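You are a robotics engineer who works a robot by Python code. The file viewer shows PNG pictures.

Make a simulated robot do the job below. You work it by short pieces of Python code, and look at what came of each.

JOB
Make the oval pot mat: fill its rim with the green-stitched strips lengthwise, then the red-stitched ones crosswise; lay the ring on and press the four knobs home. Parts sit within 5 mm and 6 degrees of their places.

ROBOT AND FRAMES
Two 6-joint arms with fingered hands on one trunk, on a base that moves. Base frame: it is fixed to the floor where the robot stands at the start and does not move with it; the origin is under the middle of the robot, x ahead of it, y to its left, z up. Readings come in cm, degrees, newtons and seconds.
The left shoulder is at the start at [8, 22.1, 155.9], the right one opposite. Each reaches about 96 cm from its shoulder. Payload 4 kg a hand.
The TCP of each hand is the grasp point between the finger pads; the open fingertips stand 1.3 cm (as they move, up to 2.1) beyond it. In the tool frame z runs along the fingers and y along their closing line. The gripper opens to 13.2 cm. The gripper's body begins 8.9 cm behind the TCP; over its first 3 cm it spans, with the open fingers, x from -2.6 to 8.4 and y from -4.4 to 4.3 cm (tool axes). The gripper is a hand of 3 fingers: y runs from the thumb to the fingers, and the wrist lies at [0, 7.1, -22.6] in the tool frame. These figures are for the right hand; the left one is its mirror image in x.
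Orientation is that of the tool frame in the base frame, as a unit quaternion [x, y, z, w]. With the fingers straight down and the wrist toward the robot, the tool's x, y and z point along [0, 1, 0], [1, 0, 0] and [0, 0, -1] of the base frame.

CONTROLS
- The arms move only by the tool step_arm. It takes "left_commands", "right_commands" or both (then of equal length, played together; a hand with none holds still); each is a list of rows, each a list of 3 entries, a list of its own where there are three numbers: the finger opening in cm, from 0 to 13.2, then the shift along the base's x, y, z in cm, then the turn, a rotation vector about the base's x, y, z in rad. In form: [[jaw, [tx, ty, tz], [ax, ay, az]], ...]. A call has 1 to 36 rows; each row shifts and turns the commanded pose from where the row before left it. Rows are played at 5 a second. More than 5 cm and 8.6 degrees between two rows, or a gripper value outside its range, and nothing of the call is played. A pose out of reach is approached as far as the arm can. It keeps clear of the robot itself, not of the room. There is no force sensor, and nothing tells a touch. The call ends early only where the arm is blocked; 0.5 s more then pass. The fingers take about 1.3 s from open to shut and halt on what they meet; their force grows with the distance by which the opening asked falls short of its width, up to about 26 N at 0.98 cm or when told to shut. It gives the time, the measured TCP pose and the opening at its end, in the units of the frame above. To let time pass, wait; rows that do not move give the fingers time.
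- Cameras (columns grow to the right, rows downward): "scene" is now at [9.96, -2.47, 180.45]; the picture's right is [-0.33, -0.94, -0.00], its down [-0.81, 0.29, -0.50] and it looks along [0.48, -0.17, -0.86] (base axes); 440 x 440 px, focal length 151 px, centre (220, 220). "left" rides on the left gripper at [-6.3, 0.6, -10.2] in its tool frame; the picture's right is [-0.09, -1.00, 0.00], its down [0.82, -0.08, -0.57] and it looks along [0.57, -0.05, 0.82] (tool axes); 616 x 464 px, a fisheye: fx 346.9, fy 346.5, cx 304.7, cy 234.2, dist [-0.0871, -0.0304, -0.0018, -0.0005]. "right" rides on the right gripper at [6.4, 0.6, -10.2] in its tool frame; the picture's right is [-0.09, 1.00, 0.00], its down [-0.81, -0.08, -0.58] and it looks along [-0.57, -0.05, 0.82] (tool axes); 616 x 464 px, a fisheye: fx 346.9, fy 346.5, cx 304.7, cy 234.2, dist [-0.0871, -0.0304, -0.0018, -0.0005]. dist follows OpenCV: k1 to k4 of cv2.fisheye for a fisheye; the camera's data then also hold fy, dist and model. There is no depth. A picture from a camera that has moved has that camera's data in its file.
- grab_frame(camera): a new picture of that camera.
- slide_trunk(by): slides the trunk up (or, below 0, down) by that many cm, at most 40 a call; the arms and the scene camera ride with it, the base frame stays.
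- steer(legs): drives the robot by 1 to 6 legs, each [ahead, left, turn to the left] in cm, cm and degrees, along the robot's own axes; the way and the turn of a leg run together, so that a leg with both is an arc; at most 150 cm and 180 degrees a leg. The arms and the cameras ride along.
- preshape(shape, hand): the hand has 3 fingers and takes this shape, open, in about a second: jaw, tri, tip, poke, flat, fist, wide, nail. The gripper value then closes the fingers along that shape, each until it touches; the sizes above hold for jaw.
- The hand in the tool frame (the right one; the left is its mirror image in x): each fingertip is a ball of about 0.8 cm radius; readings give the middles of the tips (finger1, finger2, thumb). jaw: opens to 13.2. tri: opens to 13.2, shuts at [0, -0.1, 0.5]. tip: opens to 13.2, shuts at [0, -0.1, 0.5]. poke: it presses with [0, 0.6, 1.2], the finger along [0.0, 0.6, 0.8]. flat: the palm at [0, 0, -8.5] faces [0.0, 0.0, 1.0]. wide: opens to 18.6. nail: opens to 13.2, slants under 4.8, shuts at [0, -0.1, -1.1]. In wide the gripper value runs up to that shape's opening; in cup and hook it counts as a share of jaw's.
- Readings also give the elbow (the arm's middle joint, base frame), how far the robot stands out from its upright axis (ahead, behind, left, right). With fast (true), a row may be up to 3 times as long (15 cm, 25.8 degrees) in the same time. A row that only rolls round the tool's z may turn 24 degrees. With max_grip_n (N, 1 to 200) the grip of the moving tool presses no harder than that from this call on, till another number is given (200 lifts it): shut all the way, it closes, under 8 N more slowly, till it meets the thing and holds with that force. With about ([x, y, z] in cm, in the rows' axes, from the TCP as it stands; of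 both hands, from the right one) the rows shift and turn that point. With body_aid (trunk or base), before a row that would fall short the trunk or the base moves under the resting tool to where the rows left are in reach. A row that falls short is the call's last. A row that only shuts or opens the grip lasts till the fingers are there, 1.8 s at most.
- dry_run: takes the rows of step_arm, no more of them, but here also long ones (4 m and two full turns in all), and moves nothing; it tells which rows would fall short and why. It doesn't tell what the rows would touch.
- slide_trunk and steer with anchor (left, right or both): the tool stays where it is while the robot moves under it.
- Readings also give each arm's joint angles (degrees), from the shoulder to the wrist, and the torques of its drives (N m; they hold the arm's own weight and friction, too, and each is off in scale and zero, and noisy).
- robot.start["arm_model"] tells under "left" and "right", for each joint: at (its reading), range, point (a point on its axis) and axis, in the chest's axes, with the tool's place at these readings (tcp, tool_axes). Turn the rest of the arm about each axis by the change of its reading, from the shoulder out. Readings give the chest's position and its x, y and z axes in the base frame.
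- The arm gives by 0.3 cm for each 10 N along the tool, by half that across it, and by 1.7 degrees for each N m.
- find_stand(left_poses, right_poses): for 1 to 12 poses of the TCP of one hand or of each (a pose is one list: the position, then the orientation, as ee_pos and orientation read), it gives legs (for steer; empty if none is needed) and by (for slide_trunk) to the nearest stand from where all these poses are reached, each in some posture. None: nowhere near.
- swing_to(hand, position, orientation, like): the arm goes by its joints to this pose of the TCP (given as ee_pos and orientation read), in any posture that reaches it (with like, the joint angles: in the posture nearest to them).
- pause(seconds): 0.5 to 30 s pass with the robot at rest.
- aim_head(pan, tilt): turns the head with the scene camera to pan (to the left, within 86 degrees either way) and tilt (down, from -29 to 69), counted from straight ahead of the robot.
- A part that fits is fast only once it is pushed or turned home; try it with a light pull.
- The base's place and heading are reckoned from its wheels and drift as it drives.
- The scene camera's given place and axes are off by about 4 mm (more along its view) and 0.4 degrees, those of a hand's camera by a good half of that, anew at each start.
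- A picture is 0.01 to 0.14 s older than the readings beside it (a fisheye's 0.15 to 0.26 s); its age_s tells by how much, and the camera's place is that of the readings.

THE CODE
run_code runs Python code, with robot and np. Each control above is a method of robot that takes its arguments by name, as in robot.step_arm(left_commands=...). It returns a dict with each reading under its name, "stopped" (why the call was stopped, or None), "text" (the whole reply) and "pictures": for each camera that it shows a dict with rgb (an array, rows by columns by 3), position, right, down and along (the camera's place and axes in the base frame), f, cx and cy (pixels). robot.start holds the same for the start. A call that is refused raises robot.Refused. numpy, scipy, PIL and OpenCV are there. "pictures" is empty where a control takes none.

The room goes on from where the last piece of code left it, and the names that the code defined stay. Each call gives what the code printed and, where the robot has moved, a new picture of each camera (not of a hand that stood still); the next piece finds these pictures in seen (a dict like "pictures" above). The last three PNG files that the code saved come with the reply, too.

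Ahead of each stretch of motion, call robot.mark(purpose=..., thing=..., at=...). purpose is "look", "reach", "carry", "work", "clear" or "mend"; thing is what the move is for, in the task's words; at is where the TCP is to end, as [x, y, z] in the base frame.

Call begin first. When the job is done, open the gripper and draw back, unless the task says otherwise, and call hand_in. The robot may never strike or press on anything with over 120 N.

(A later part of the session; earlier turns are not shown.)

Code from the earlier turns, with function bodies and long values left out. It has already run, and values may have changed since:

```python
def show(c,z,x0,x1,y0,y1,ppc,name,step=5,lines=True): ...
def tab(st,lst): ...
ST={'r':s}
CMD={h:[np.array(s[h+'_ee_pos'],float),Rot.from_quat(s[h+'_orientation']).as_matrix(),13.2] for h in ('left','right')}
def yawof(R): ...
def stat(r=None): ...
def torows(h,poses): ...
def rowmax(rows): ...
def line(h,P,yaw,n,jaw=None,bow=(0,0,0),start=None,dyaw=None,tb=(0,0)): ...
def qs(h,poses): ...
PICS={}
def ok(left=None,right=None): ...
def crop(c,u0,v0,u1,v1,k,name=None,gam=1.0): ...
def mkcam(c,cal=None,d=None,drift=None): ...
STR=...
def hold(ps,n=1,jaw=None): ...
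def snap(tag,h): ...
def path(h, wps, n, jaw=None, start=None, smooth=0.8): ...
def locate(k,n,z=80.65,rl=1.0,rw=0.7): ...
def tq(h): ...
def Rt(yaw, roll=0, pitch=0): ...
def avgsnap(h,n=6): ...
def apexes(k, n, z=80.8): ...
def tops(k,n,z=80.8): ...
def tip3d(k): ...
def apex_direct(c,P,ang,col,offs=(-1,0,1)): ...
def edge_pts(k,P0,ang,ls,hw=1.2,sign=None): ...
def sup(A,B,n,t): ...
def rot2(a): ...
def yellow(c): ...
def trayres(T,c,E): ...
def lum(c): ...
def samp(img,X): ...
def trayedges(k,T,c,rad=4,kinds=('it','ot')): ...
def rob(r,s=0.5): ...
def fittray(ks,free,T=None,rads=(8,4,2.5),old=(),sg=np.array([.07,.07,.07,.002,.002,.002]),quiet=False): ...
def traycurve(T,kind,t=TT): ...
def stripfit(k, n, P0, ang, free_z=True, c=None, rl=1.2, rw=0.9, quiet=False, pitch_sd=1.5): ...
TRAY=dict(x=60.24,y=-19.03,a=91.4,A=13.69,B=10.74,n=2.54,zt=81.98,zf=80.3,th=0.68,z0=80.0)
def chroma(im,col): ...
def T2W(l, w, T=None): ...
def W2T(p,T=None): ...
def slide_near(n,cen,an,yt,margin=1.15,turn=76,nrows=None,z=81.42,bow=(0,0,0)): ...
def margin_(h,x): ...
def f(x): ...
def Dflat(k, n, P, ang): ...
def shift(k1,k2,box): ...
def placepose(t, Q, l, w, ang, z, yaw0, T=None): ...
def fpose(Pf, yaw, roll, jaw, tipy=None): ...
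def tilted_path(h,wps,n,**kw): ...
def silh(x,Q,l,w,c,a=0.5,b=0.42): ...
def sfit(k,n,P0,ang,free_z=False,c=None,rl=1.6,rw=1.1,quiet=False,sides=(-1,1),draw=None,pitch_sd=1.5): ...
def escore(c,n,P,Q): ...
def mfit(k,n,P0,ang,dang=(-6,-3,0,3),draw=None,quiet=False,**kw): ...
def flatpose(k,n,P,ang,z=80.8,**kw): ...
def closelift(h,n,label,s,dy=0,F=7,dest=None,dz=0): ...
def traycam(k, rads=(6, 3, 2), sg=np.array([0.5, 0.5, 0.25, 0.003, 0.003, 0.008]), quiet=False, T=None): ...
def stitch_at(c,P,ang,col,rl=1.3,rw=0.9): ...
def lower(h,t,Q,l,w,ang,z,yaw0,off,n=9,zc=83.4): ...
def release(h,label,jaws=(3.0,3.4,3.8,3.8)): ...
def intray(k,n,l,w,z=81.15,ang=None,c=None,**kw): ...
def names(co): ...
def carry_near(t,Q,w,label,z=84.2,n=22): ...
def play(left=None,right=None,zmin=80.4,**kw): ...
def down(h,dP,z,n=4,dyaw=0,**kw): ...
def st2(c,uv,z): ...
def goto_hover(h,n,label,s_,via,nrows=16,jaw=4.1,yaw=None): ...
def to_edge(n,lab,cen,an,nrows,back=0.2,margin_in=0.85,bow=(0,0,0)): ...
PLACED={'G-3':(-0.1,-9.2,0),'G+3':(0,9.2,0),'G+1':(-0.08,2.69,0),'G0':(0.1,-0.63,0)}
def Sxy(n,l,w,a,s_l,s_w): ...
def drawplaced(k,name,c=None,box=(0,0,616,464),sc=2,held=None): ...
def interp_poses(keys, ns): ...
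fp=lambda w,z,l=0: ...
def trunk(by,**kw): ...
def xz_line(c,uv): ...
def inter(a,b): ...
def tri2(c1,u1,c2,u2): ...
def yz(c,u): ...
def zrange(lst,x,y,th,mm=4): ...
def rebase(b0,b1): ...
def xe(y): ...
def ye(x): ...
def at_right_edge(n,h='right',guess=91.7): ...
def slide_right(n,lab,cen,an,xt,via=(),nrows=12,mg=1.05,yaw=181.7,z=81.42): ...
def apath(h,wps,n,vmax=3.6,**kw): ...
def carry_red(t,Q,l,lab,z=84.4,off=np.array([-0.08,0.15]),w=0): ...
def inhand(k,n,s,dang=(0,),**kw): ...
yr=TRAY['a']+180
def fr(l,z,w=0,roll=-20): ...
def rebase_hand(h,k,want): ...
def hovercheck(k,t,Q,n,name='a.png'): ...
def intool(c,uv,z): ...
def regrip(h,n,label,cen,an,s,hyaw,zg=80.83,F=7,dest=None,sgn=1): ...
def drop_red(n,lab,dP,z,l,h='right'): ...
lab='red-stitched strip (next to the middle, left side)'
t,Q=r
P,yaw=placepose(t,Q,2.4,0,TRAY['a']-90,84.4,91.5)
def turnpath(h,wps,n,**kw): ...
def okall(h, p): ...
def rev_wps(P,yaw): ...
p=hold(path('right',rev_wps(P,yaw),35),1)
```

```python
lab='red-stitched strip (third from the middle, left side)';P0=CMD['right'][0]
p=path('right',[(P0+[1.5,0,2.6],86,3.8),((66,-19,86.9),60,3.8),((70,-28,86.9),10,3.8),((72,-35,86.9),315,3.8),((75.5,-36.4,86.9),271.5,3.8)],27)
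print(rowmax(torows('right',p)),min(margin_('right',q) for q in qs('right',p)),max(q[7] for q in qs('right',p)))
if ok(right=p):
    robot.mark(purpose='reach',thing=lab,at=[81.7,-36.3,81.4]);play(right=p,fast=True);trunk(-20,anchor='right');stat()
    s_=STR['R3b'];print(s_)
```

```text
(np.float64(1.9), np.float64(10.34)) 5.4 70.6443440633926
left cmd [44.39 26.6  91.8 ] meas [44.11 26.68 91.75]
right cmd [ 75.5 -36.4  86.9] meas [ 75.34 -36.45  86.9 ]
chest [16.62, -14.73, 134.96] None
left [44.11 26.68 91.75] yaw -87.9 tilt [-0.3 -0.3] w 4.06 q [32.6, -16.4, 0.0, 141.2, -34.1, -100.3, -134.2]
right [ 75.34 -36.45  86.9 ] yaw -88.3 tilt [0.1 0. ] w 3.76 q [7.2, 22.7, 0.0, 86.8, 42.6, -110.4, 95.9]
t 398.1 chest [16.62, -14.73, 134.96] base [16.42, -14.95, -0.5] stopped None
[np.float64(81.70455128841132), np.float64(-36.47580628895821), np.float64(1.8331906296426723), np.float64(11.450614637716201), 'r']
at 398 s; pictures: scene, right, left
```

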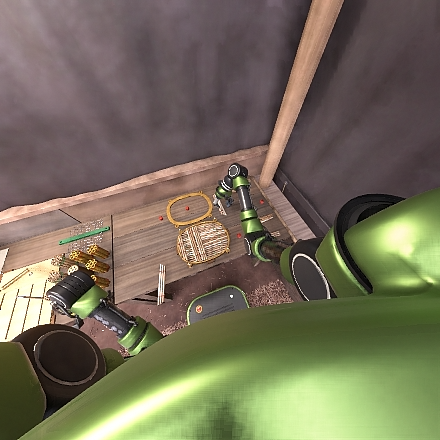

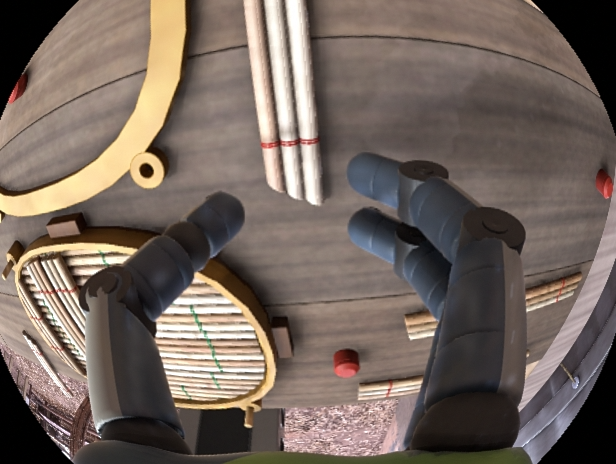

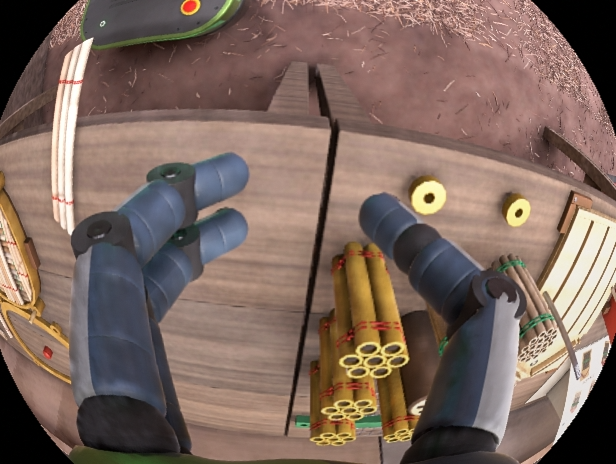

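```python
H=np.array([81.9,-36.3,84.5]);p=hold(line('right',H,271.5,5,jaw=3.7),1)
if ok(right=p):
    play(right=p);tq('right');k=snap('N1','right');PICS[k]['rgb']=avgsnap('right',4);cen,an=flatpose(k,'R3b',H[:2],181.5,dang=(0,));print(cen,an);c=mkcam(PICS[k]);print(c['tcp']);show(c,80.9,70,94,-44,-24,40,'a.png',step=1)
```

```text
right cmd [ 81.9 -36.3  84.5] meas [81.77, -36.33, 84.5] tilt [0. 0.] w 3.76 tips [[1.18, 2.73, 0.53], [-1.25, 2.71, 0.51], [-0.01, -2.83, 0.3]] tq [0.91, 15.98, -1.06, 7.01, 0.71, 0.25, -0.01] t 399.5
score 0.40 N1_r R3b top centre [ 81.77 -36.06  80.8 ] ang 181.37 pitch -0.00 roll 0.00 stitches 2 edges 49 med 0.30 mad 0.30
[ 81.85036858 -35.96057552  80.80009927] 181.3716198289477
[ 81.8200565  -36.39456037  84.43114386]
at 400 s; pictures: scene, right, a.png
```

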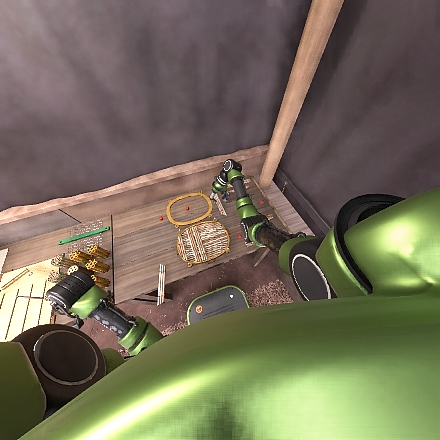

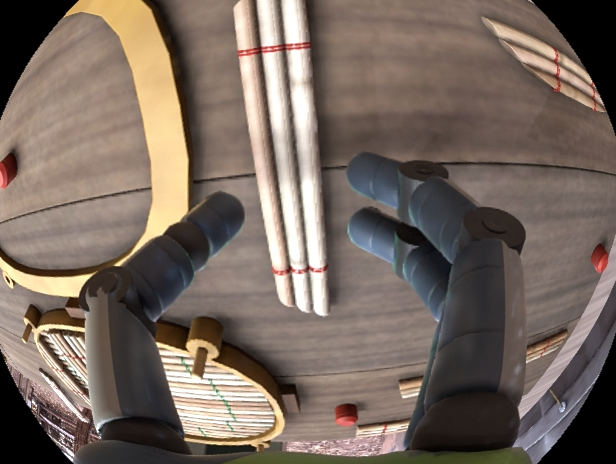

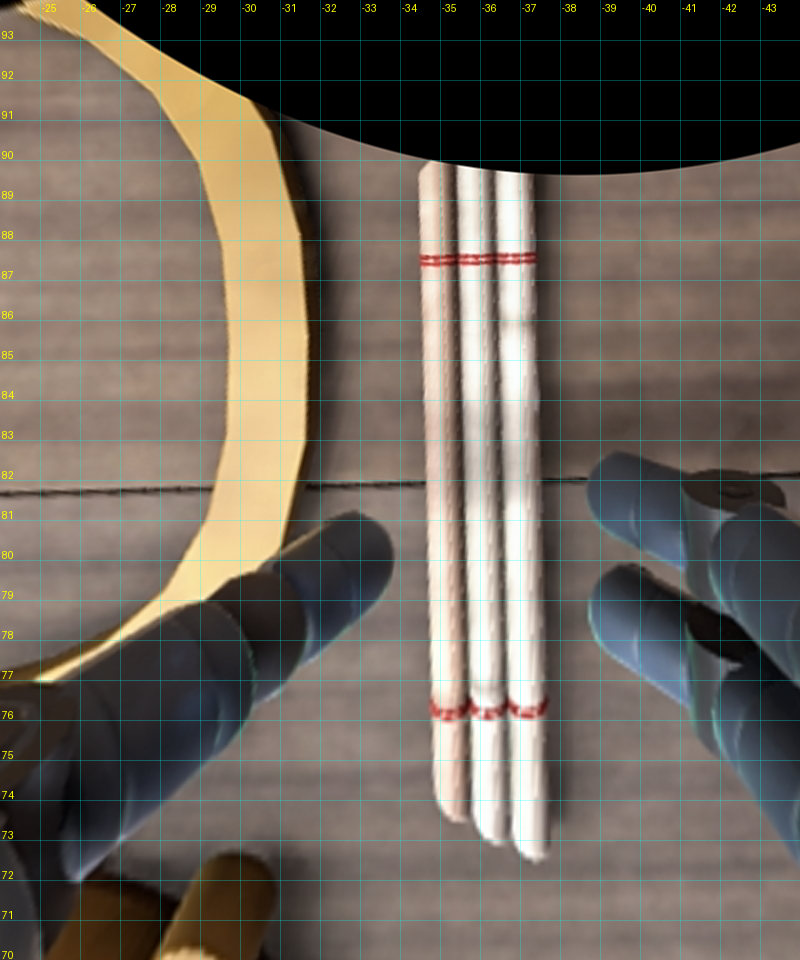

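```python
cen,an,c=slide_right('R3b',lab,cen,an,67.8,via=[(78,-41.5,262),(72,-46.3,224),(68.1,-51,186),(67.7,-57,180)],nrows=25,mg=0.8,yaw=179.5)
```

```text
joint margin 14.0
right cmd [ 67.8  -66.37  81.42] meas [67.64, -66.42, 81.77] tilt [-0.1  0.2] w 2.31 tips [[1.24, 1.85, 0.53], [-1.21, 2.01, 0.48], [-0.02, -2.06, 0.31]] tq [2.15, 9.49, -1.07, 5.06, -0.35, 0.61, -0.22] t 407.2
score 0.40 edge_r R3b top centre [ 67.73 -66.07  80.8 ] ang 94.39 pitch -0.01 roll 0.00 stitches 2 edges 35 med -0.41 mad 0.69
tcp [ 67.73 -66.38  81.72] edge pts [[58.8, -67.38], [59.8, -67.37], [60.8, -67.34], [74.8, -66.95], [75.8, -66.94], [76.8, -66.92]] edge -67.15 (map -67.17) margin 1.07
at 407 s; pictures: scene, right, a.png
```

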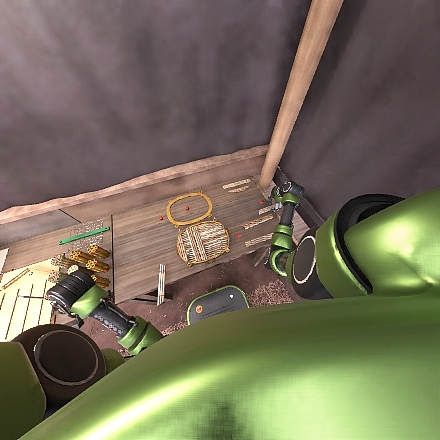

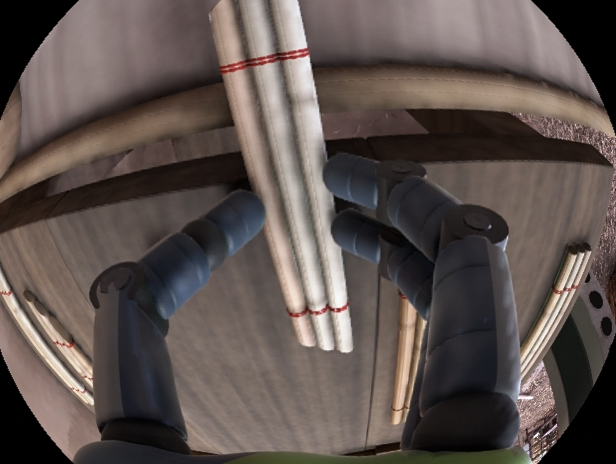

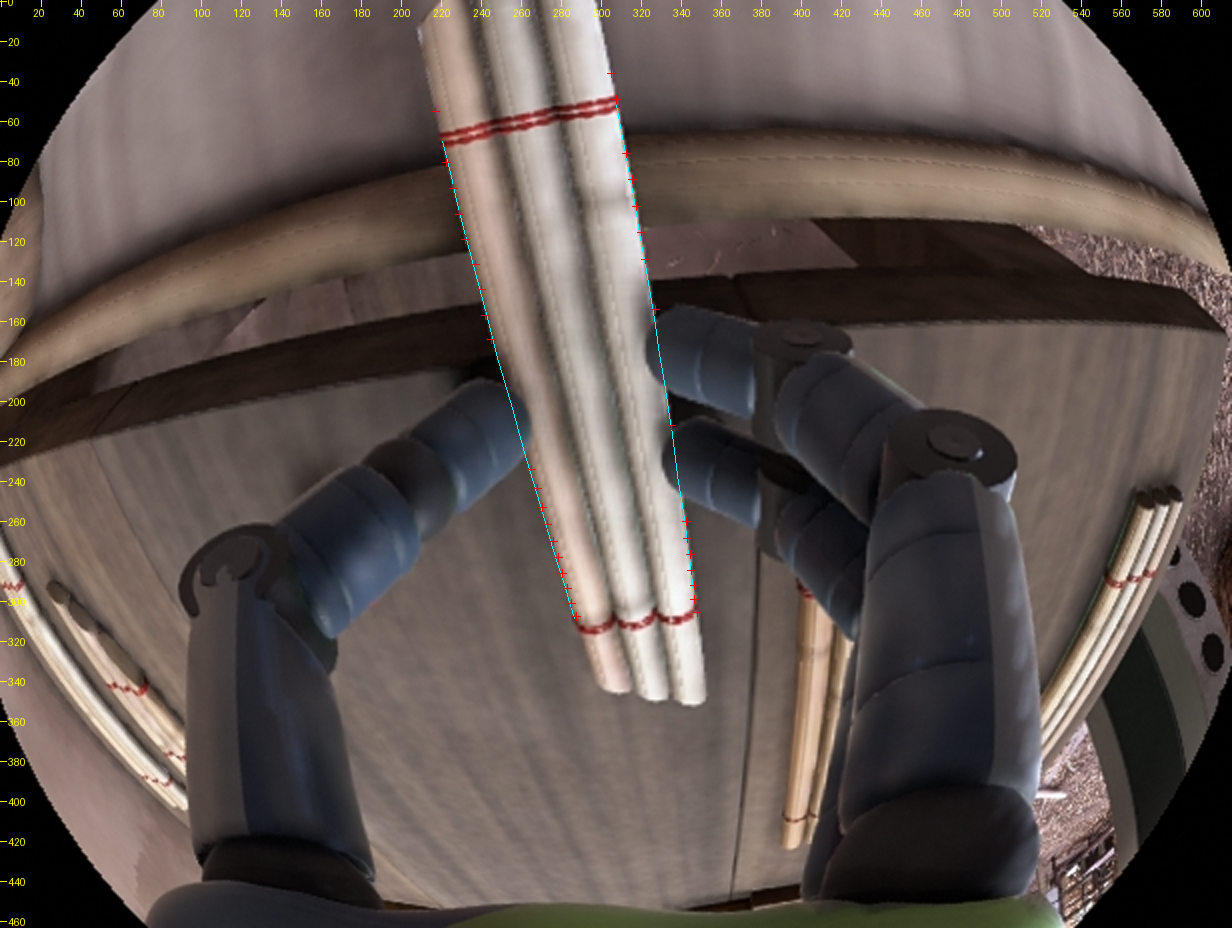

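```python
OFFR=np.array([-0.12,-0.02,0])
r=regrip('right','R3b',lab,cen-OFFR,an+180,3.05,an+90,dest=[63,-10.5,83.7])
if r is not None and abs(r[0][2]+0.1)<0.4:
    t,Q=r;k=carry_red(t,Q,8.88,lab,z=84.5,off=np.array([-0.03,-0.55]));p_,a_=hovercheck(k,t,Q,'R3b')
```

```text
right cmd [ 68.08 -69.1   80.83] meas [68.0, -69.25, 80.76] tilt [0.2 0.2] w 3.79 tips [[1.19, 2.69, 0.52], [-1.14, 2.76, 0.56], [0.0, -2.85, 0.42]] tq [0.81, 11.82, -0.99, 7.98, 0.51, 0.54, 0.06] t 410.2
tmp_r R3b in hand: top centre (tool) [-2.98  0.16 -0.43] yaw off -1.05 pitch -1.84 roll -0.06 stitches 2
z 80.79282310792019
right cmd [ 67.92 -69.11  80.83] meas [67.77, -69.05, 80.78] tilt [0.2 0.2] w 2.85 tips [[1.19, 2.25, 0.52], [-1.21, 2.26, 0.47], [0.01, -2.08, 0.28]] tq [1.23, 12.13, -1.07, 7.59, 0.58, 0.55, 0.02] t 411.8
tmp1_r R3b in hand: top centre (tool) [-2.88 -0.05 -0.51] yaw off -1.58 pitch -1.73 roll 0.09 stitches 2
right cmd [ 67.92 -69.11  81.83] meas [67.77, -69.13, 81.81] tilt [0.2 0.2] w 2.63 tips [[1.15, 2.12, 0.54], [-1.24, 2.12, 0.52], [-0.03, -2.11, 0.36]] tq [0.87, 12.05, -1.03, 7.9, 0.5, 0.45, 0.06] t 412.9
tmp2_r R3b in hand: top centre (tool) [-2.92  0.04 -0.45] yaw off -1.47 pitch -2.06 roll 1.75 stitches 2
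rows 28 margin 13.9
right cmd [62.83 -9.93 84.5 ] meas [62.75, -10.02, 84.47] tilt [0.1 0. ] w 2.58 tips [[1.15, 2.12, 0.54], [-1.15, 1.99, 0.46], [-0.05, -2.18, 0.34]] tq [1.48, 9.33, -1.17, 7.69, 0.81, 0.36, 0.0] t 419.5
held at [ 9.31 -0.06] [ 62.72 -10.03  84.44]
hov_r d [ 0.04 -0.42 -0.04] [-0.04 -0.03 -0.21] sd [0.08 0.05 0.05] n 90 mad 0.65 tcp [ 62.76 -10.46  84.4 ]
true l,w [ 8.9  -0.04] ang off 0.18 true-cmd [-0.07 -0.53 -0.1 ]
at 419 s; pictures: scene, right, a.png
```

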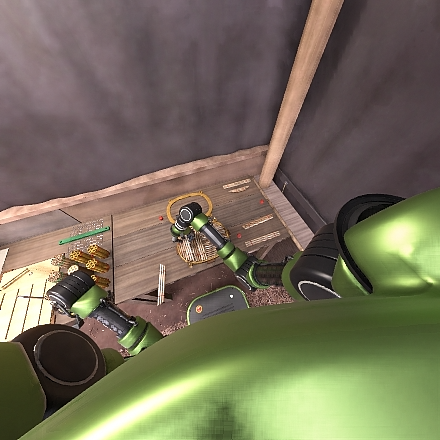

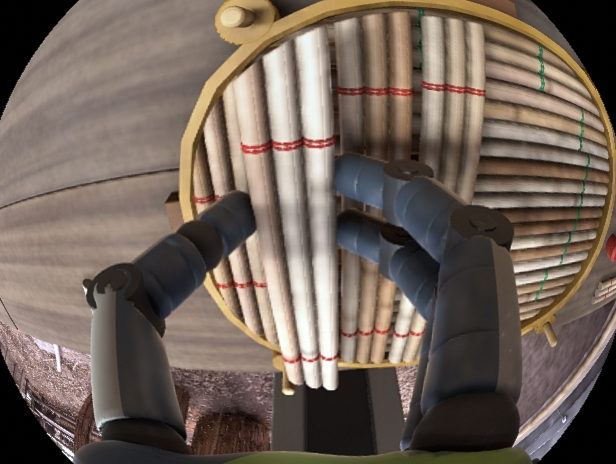

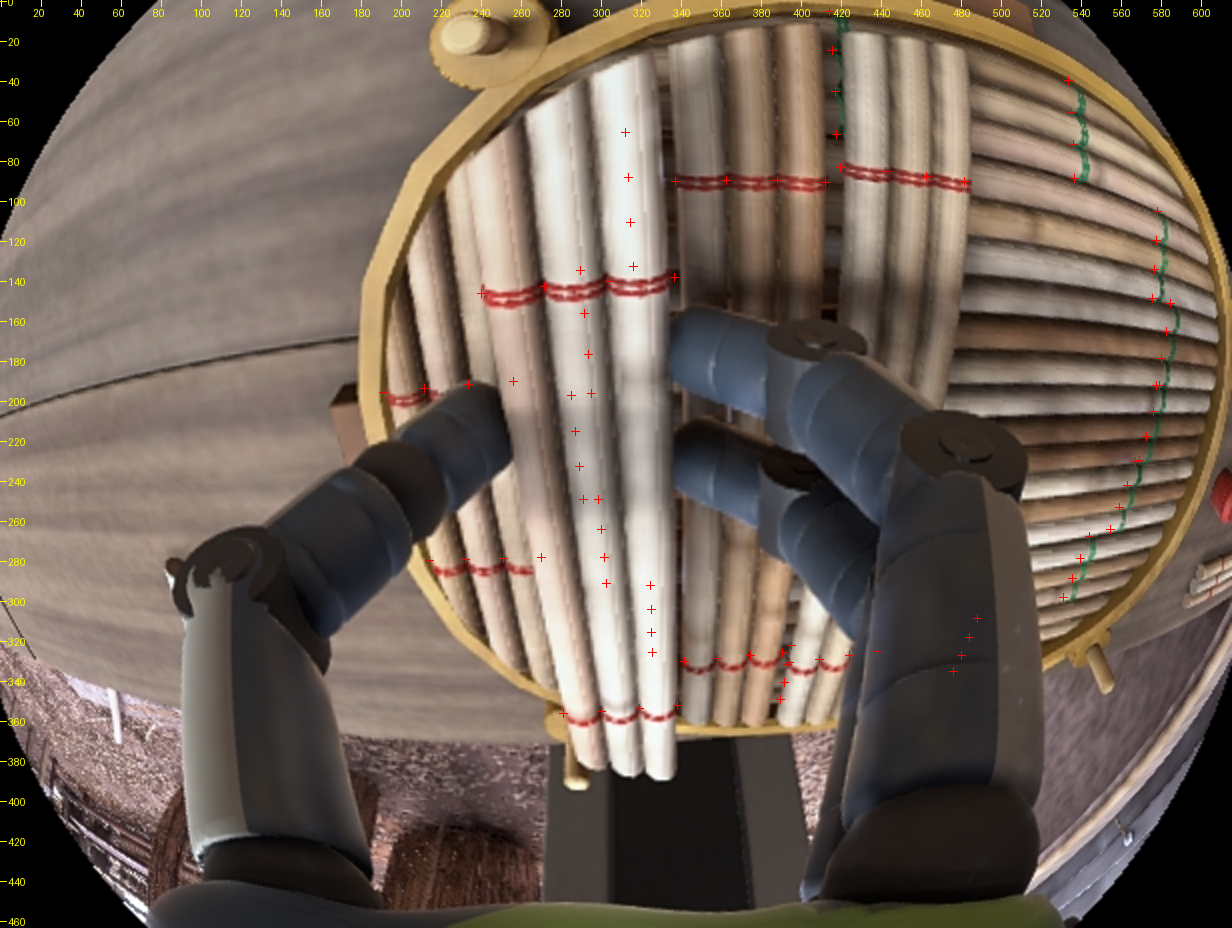

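```python
drop_red('R3b',lab,(0.03,0.0),83.78,8.9)
```

```text
right cmd [62.86 -9.93 83.78] meas [62.84, -10.03, 83.81] tilt [0.1 0.2] w 2.56 tips [[1.15, 2.12, 0.54], [-1.15, 1.99, 0.46], [-0.05, -2.18, 0.34]] tq [1.44, 8.72, -1.16, 6.53, 0.69, 0.47, 0.01] t 420.5
put_r d [ 0.02 -0.46 -0.11] [-0.08 -0.04 -0.12] sd [0.07 0.05 0.05] n 90 mad 0.77 tcp [ 62.84 -10.51  83.67]
R3b l,w [8.88 0.08] ang off -0.64 stitches 2
at 422 s; pictures: scene, right, a.png
```

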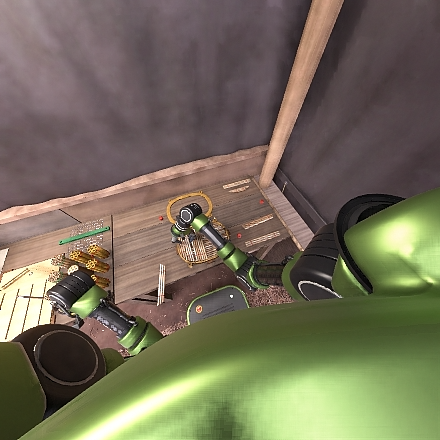

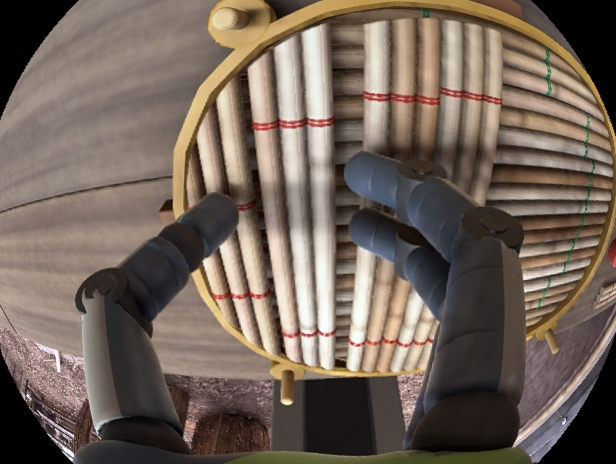

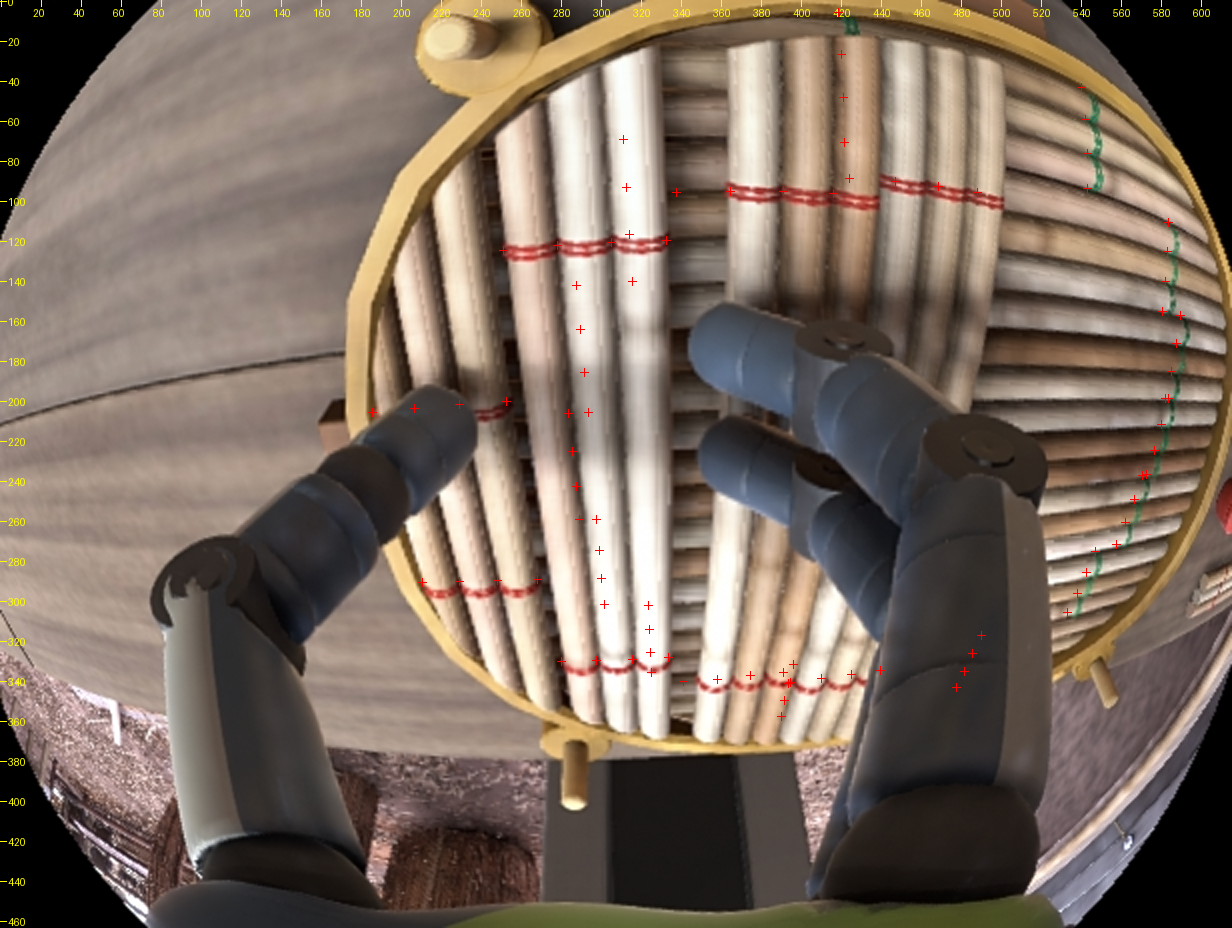

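```python
OFR=np.array([-0.05,-0.78,-0.1]);P0,Rc0,_=CMD['right']
keys=[(P0,Rc0,3.8),(P0+[-0.3,-1.0,1.0],Rt(yr,-4),3.8),fr(-1.3,84.0),fr(-1.6,82.4),fr(-1.1,82.25),fr(0.6,82.25),fr(1.05,82.25)]
p=hold(interp_poses(keys,[2,4,3,1,3,2]),1);print([x[0].round(1).tolist() for x in p],min(margin_('right',q) for q in qs('right',p)))
if ok(right=p):
    robot.mark(purpose='work',thing='red-stitched strips, pressed together',at=p[-1][0].round(1).tolist());play(right=p);tq('right')
    k=snap('N2','right');PICS[k]['rgb']=avgsnap('right',4);c=traycam(k)
    PLACED.update(R1a=(3.17,-0.1,0),R2b=(6.17,-0.05,0),R3b=(9.17,0.05,0));drawplaced(k,'a.png',c=c);intray(k,'R1a',3.17,-0.1,82.15,ang=1.5,c=c,rl=0.5,rw=0.3,sides=(-1,))
```

```text
[[62.7, -10.4, 84.3], [62.5, -11.1, 84.7], [62.0, -12.6, 85.0], [61.4, -14.3, 85.1], [60.7, -16.0, 85.3], [60.2, -17.5, 85.4], [60.1, -17.9, 84.9], [60.1, -18.0, 84.4], [60.1, -18.0, 83.9], [60.1, -17.5, 83.7], [60.1, -17.0, 83.7], [60.1, -16.4, 83.7], [60.1, -15.9, 83.7], [60.1, -15.6, 83.7], [60.1, -15.4, 83.7], [60.1, -15.4, 83.7]] 21.1
right cmd [ 60.08 -15.4   83.73] meas [60.01, -15.65, 83.77] tilt [-0.4 19.6] w 3.73 tips [[1.2, 2.65, 0.51], [-1.17, 2.64, 0.55], [-0.04, -2.78, 0.48]] tq [0.49, 5.68, -1.11, 6.91, 1.27, 0.53, 0.05] t 425.5
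N2_r d [ 0.33 -0.67  0.1 ] [-0.02  0.01  0.04] sd [0.29 0.18 0.18] n 46 mad 0.56 tcp [ 60.4  -16.3   83.84]
N2_r R1a l,w [3.22 0.1 ] z 82.15 ang off -0.13 pitch -0.02 stitches 2
at 426 s; pictures: scene, right, a.png
```

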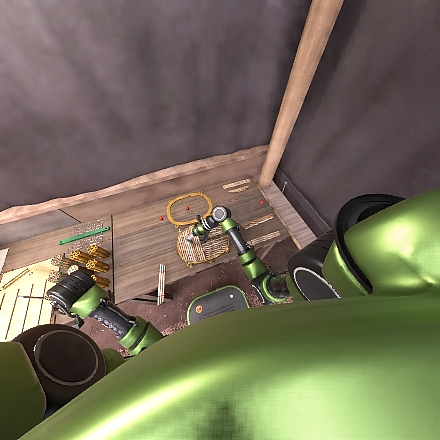

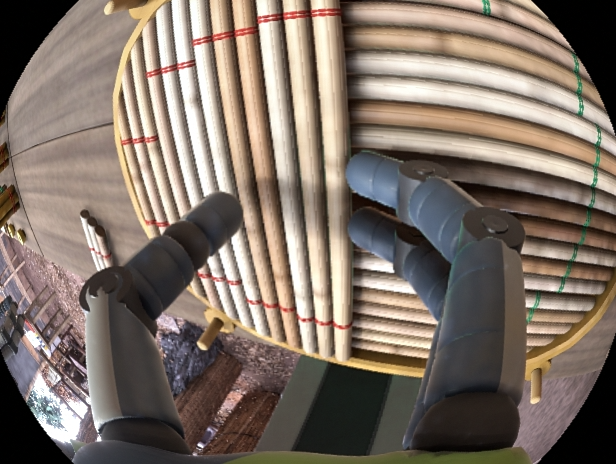

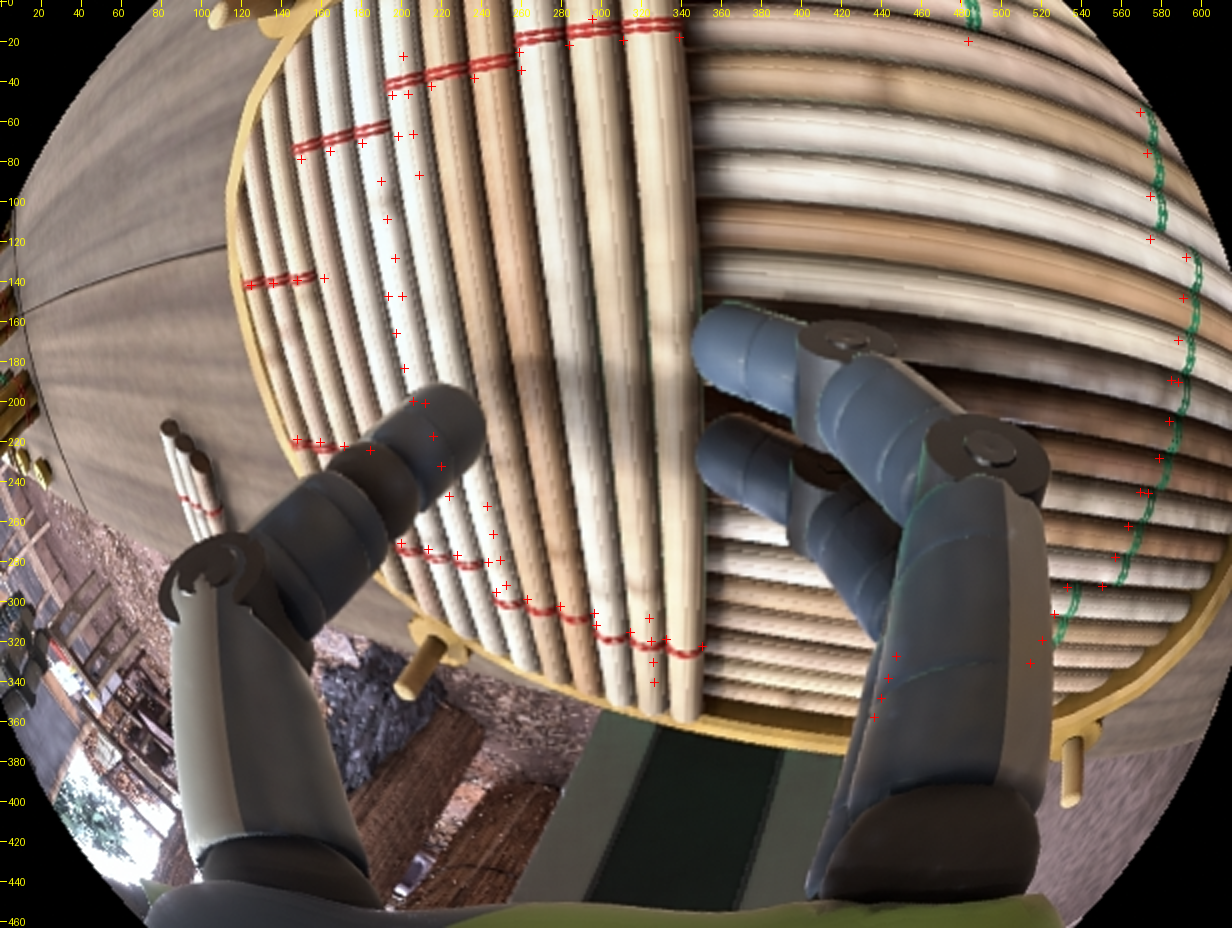

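```python
PLACED.update(R1a=(3.18,-0.1,0))
lab='red-stitched end strip (right end)';P0,Rc0,_=CMD['right'];s_=[88.3,-53.45,89.5];H=np.array([s_[0]+0.1,s_[1],84.7])
def leave_push(H,yaw,via,jaw=3.8,n=(1,3,9,6,3)):
    P0,Rc0,_=CMD['right'];y0=yawof(Rc0)%360
    keys=[(P0,Rc0,3.8),(P0+[0,-0.4,1.0],Rc0,3.8),(P0+[1,-3,3.6],Rt(y0-8,-12),3.8),(np.array(via[0],float),Rt((y0+yaw)/2-5),jaw),(np.array(via[1],float),Rt(yaw+4),jaw),(H,Rt(yaw),jaw)]
    return hold(interp_poses(keys,list(n)),1)
p=leave_push(H,179.5,[(74,-37,87.5),(86.5,-51,86.8)]);print(rowmax(torows('right',p)),min(margin_('right',q) for q in qs('right',p)))
if ok(right=p):
    robot.mark(purpose='reach',thing=lab,at=[88.3,-53.5,81.4]);play(right=p);tq('right');k=snap('O1','right');PICS[k]['rgb']=avgsnap('right',3);cen,an=flatpose(k,'R4b',s_[:2],89.6,dang=(0,),sides=(-1,));print(cen,an)
    flatpose(k,'R1b',(94.2,-54),90.9,dang=(0,));print(ST['r']['stands out']);show(mkcam(PICS[k]),80.0,84,104,-66,-42,36,'a.png',step=2)
```

```text
(np.float64(3.13), np.float64(6.17)) 10.6
right cmd [ 88.4  -53.45  84.7 ] meas [88.21, -53.4, 84.74] tilt [0.1 0.1] w 3.67 tips [[1.2, 2.65, 0.51], [-1.17, 2.64, 0.55], [-0.04, -2.78, 0.48]] tq [0.86, 16.45, -1.15, 8.08, 0.22, 0.67, 0.06] t 431.1
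score 0.38 O1_r R4b top centre [ 88.13 -53.11  80.8 ] ang 89.57 pitch -0.00 roll -0.00 stitches 2 edges 13 med 0.76 mad 0.76
[ 88.2789679  -53.13852279  80.800164  ] 89.56969929059707
score 0.37 O1_r R1b top centre [ 94.17 -53.67  80.8 ] ang 90.59 pitch -0.01 roll 0.00 stitches 2 edges 48 med -0.01 mad 0.21
[78.8, 29.0, 48.5, 47.3]
at 431 s; pictures: scene, right, a.png
```

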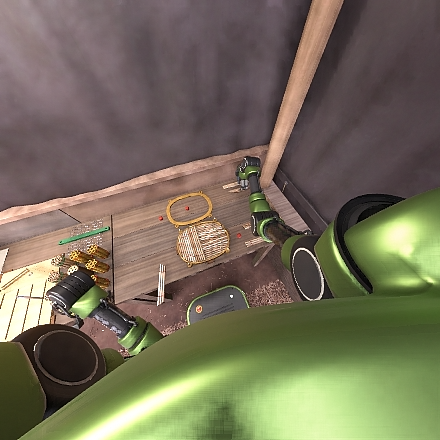

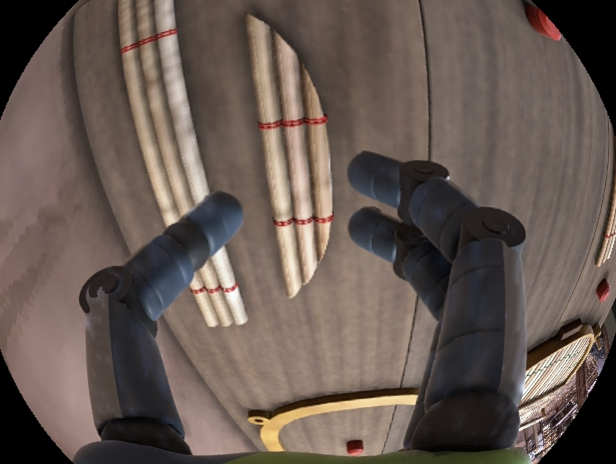

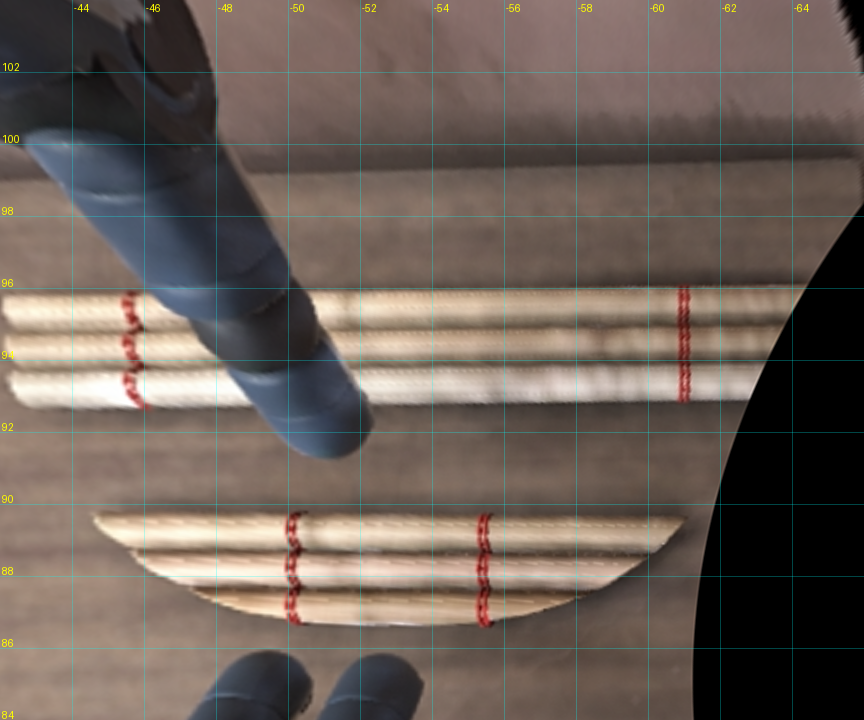

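```python
cen,an,c=slide_right('R4b',lab,cen,an,67.8,via=[(84,-51.8,180.5),(68.6,-51.8,181.5),(67.7,-57,181.6)],nrows=22,mg=0.65)
```

```text
joint margin 10.6
right cmd [ 67.8  -66.52  81.42] meas [67.87, -66.2, 81.73] tilt [ 0.2 -0.2] w 2.36 tips [[1.19, 1.88, 0.36], [-1.17, 1.76, 0.32], [-0.01, -1.81, 0.29]] tq [2.07, 9.61, -1.08, 5.16, -0.29, 0.63, -0.21] t 438.0
score 0.31 edge_r R4b top centre [ 67.85 -66.45  80.8 ] ang 90.36 pitch -0.00 roll -0.00 stitches 2 edges 10 med 1.21 mad 2.31
tcp [ 67.97 -66.29  81.67] edge pts [[58.81, -67.51], [59.81, -67.48], [60.81, -67.46], [74.8, -67.04], [75.8, -67.04], [76.8, -67.01]] edge -67.25 (map -67.16) margin 0.80
at 438 s; pictures: scene, right, a.png
```

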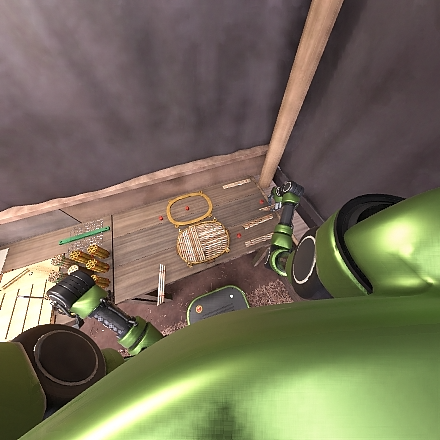

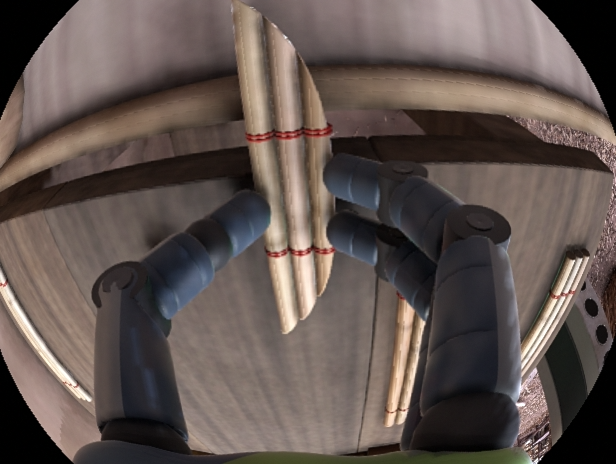

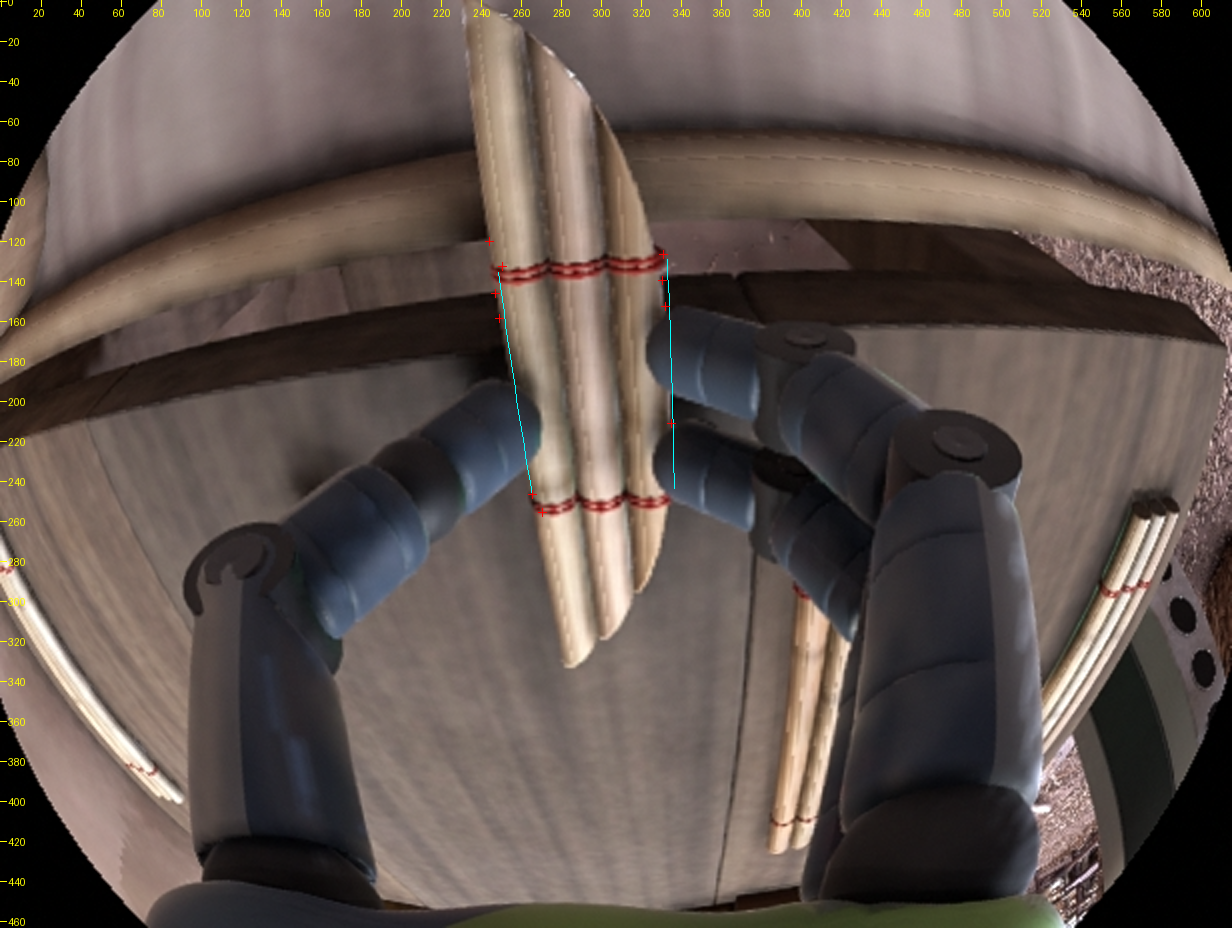

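```python
r=regrip('right','R4b',lab,cen-np.array([-0.05,0.05,0]),an+180,2.85,an+90+1,dest=[63,-28.5,82.9])
```

```text
right cmd [ 67.92 -69.35  80.83] meas [67.83, -69.51, 80.76] tilt [ 0.1 -0.2] w 3.83 tips [[1.2, 2.72, 0.54], [-1.19, 2.7, 0.52], [0.01, -2.75, 0.35]] tq [1.5, 11.74, -1.09, 7.99, 0.65, 0.46, 0.0] t 441.0
tmp_r R4b in hand: top centre (tool) [-3.08  0.32 -0.  ] yaw off -0.64 pitch 0.21 roll -0.05 stitches 2
z 80.72940397952542
right cmd [ 67.6  -69.36  80.94] meas [67.5, -69.3, 80.97] tilt [ 0.1 -0.2] w 2.57 tips [[1.23, 1.85, 0.41], [-1.16, 1.99, 0.47], [0.02, -1.98, 0.33]] tq [1.17, 12.05, -1.02, 7.7, 0.59, 0.52, 0.04] t 442.9
tmp1_r R4b in hand: top centre (tool) [-3.04 -0.13 -0.  ] yaw off -7.69 pitch 0.16 roll -0.07 stitches 2
right cmd [ 67.6  -69.36  81.94] meas [67.61, -69.42, 81.98] tilt [ 0.1 -0.2] w 2.54 tips [[1.23, 1.85, 0.41], [-1.22, 2.14, 0.48], [0.02, -1.98, 0.33]] tq [1.52, 12.33, -1.07, 7.98, 0.6, 0.45, 0.05] t 443.9
tmp2_r R4b in hand: top centre (tool) [-3.03 -0.1  -0.  ] yaw off -7.16 pitch 0.19 roll -0.06 stitches 2
at 444 s; pictures: scene, right
```

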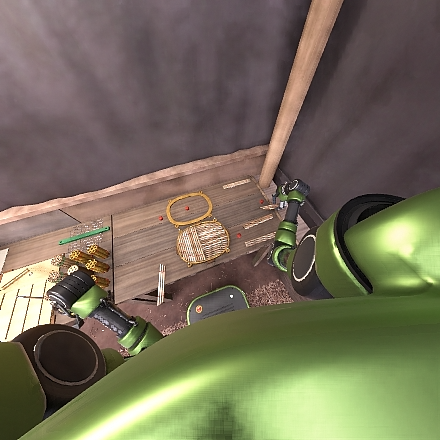

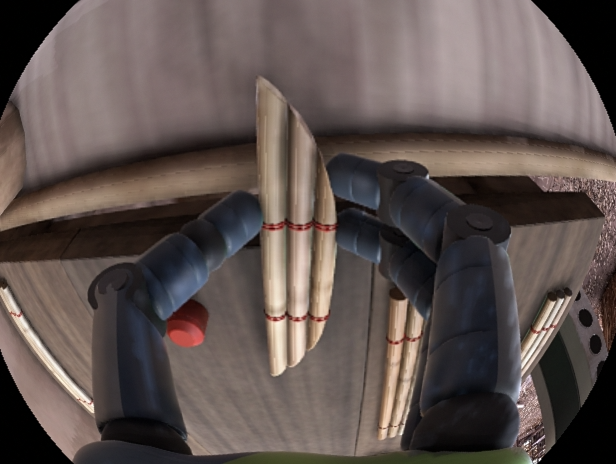

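```python
t,Q=r;OFT=np.array([-0.05,-0.53])
P,yaw=placepose(t,Q,-9.2,0,TRAY['a']-90,84.0,271.5);P[:2]-=OFT;P0=CMD['right'][0];y0=yawof(CMD['right'][1])%360
p=hold(apath('right',[(P0+[0,0.6,2.2],y0+2,0),((65,-47,86.3),235,0),(P+[0,-3.5,1.6],yaw-5,0),(P,yaw,0)],20),1)
print(len(p),yaw,min(margin_('right',x) for x in qs('right',p)))
if ok(right=p):
    robot.mark(purpose='carry',thing=lab,at=[round(P[0],1),round(P[1],1),82.9]);play(right=p);tq('right')
    k=snap('hov','right');PICS[k]['rgb']=avgsnap('right',4);p_,a_=hovercheck(k,t,Q,'R4b')
```

```text
21 278.65572263957586 3.9
right cmd [ 63.43 -27.86  84.  ] meas [63.34, -27.73, 84.01] tilt [0. 0.] w 2.54 tips [[1.23, 1.85, 0.41], [-1.22, 2.14, 0.48], [0.02, -1.98, 0.33]] tq [1.22, 7.69, -1.11, 7.24, 0.86, 0.32, 0.01] t 448.4
hov_r d [ 0.02 -0.49 -0.11] [-0.08 -0.05 -0.12] sd [0.05 0.05 0.05] n 96 mad 0.63 tcp [ 63.54 -28.33  83.99]
true l,w [-9.16  0.17] ang off 0.23 true-cmd [ 0.12 -0.47 -0.01]
at 448 s; pictures: scene, right, a.png
```

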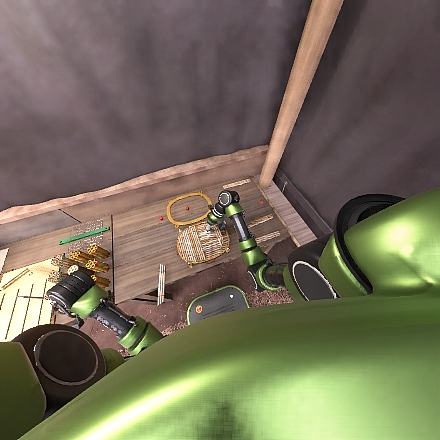

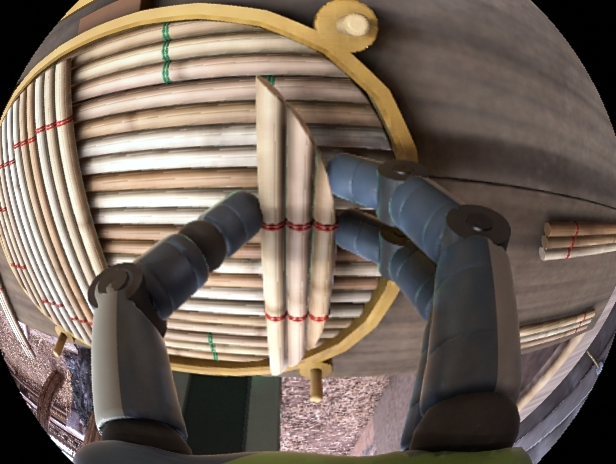

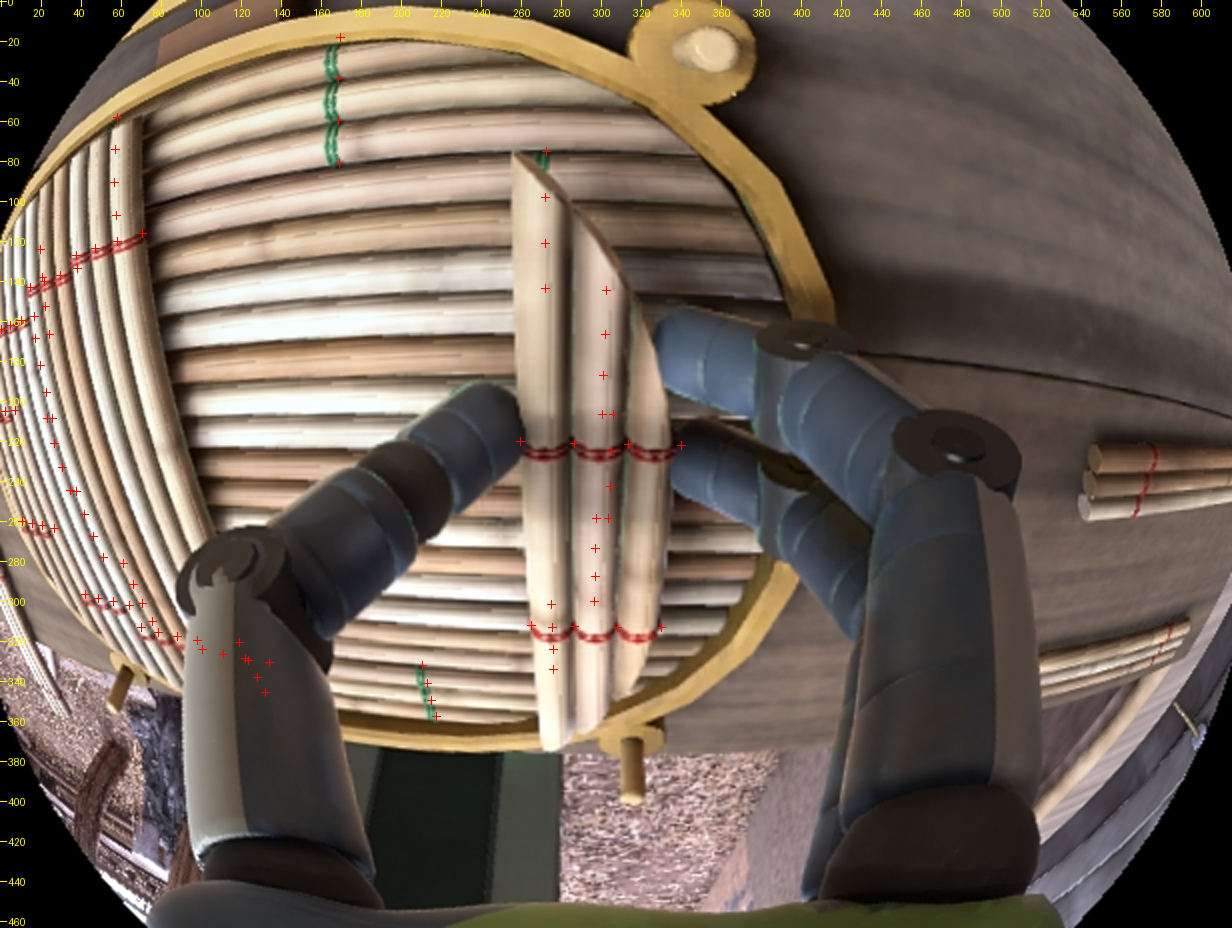

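```python
OFB=np.array([0.05,-0.3,-0.05])
def ft(l,z,w=0,roll=20):
    R=Rt(yr,roll);return (np.r_[T2W(l,w),z]-OFB-R@[0,-2.8,0.38],R,3.8)
down('right',(-0.17,0),82.9,n=3)
P,R,_=CMD['right'];rel=[(P,R,3.0),(P,R,3.4),(P,R,3.8)]
keys=[(P,R,3.8),ft(-6.15,82.55,1.5,10),ft(-6.3,82.37),ft(-9.3,82.35),ft(-9.95,82.35)]
p=hold(rel+interp_poses(keys,[2,2,4,2]),1);print([x[0].round(1).tolist() for x in p],min(margin_('right',x) for x in qs('right',p)),rowmax(torows('right',p)))
if ok(right=p):
    robot.mark(purpose='carry',thing=lab+', against the rim',at=p[-1][0].round(1).tolist());play(right=p);tq('right')
    k=snap('O3','right');PICS[k]['rgb']=avgsnap('right',4);c=traycam(k);l_,w_=intray(k,'R4b',-12.1,0,82.15,ang=1.5,c=c,rl=0.8,rw=0.6,sides=());PLACED['R4b']=(l_,w_,0);drawplaced(k,'a.png',c=c)
```

```text
right cmd [ 63.26 -27.86  82.9 ] meas [63.34, -27.76, 83.08] tilt [-0.   0.1] w 2.47 tips [[1.23, 1.85, 0.41], [-1.21, 1.99, 0.55], [0.03, -2.15, 0.4]] tq [0.95, 7.52, -1.1, 6.84, 0.71, 0.33, 0.02] t 449.4
[[63.3, -27.9, 82.9], [63.3, -27.9, 82.9], [63.3, -27.9, 82.9], [62.5, -28.0, 83.2], [61.8, -28.0, 83.4], [61.1, -28.0, 83.6], [60.4, -28.2, 83.7], [60.3, -28.8, 83.7], [60.3, -29.5, 83.7], [60.4, -30.3, 83.7], [60.4, -31.0, 83.7], [60.4, -31.4, 83.7], [60.4, -31.7, 83.7], [60.4, -31.7, 83.7]] 6.2 (np.float64(0.79), np.float64(6.15))
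right cmd [ 60.4  -31.7   83.71] meas [60.32, -31.44, 83.91] tilt [  0.7 -19.3] w 3.9 tips [[1.15, 2.64, 0.56], [-1.32, 2.65, 0.5], [0.04, -2.9, 0.39]] tq [1.85, 6.86, -1.19, 6.86, -0.04, 0.13, -0.05] t 453.0
O3_r d [-0.03 -0.24 -0.19] [-0.05 -0.02  0.02] sd [0.11 0.06 0.09] n 34 mad 0.88 tcp [ 60.36 -31.77  83.63]
O3_r R4b l,w [-12.11  -0.06] z 82.15 ang off -0.20 pitch -0.00 stitches 2
at 453 s; pictures: scene, right, a.png
```

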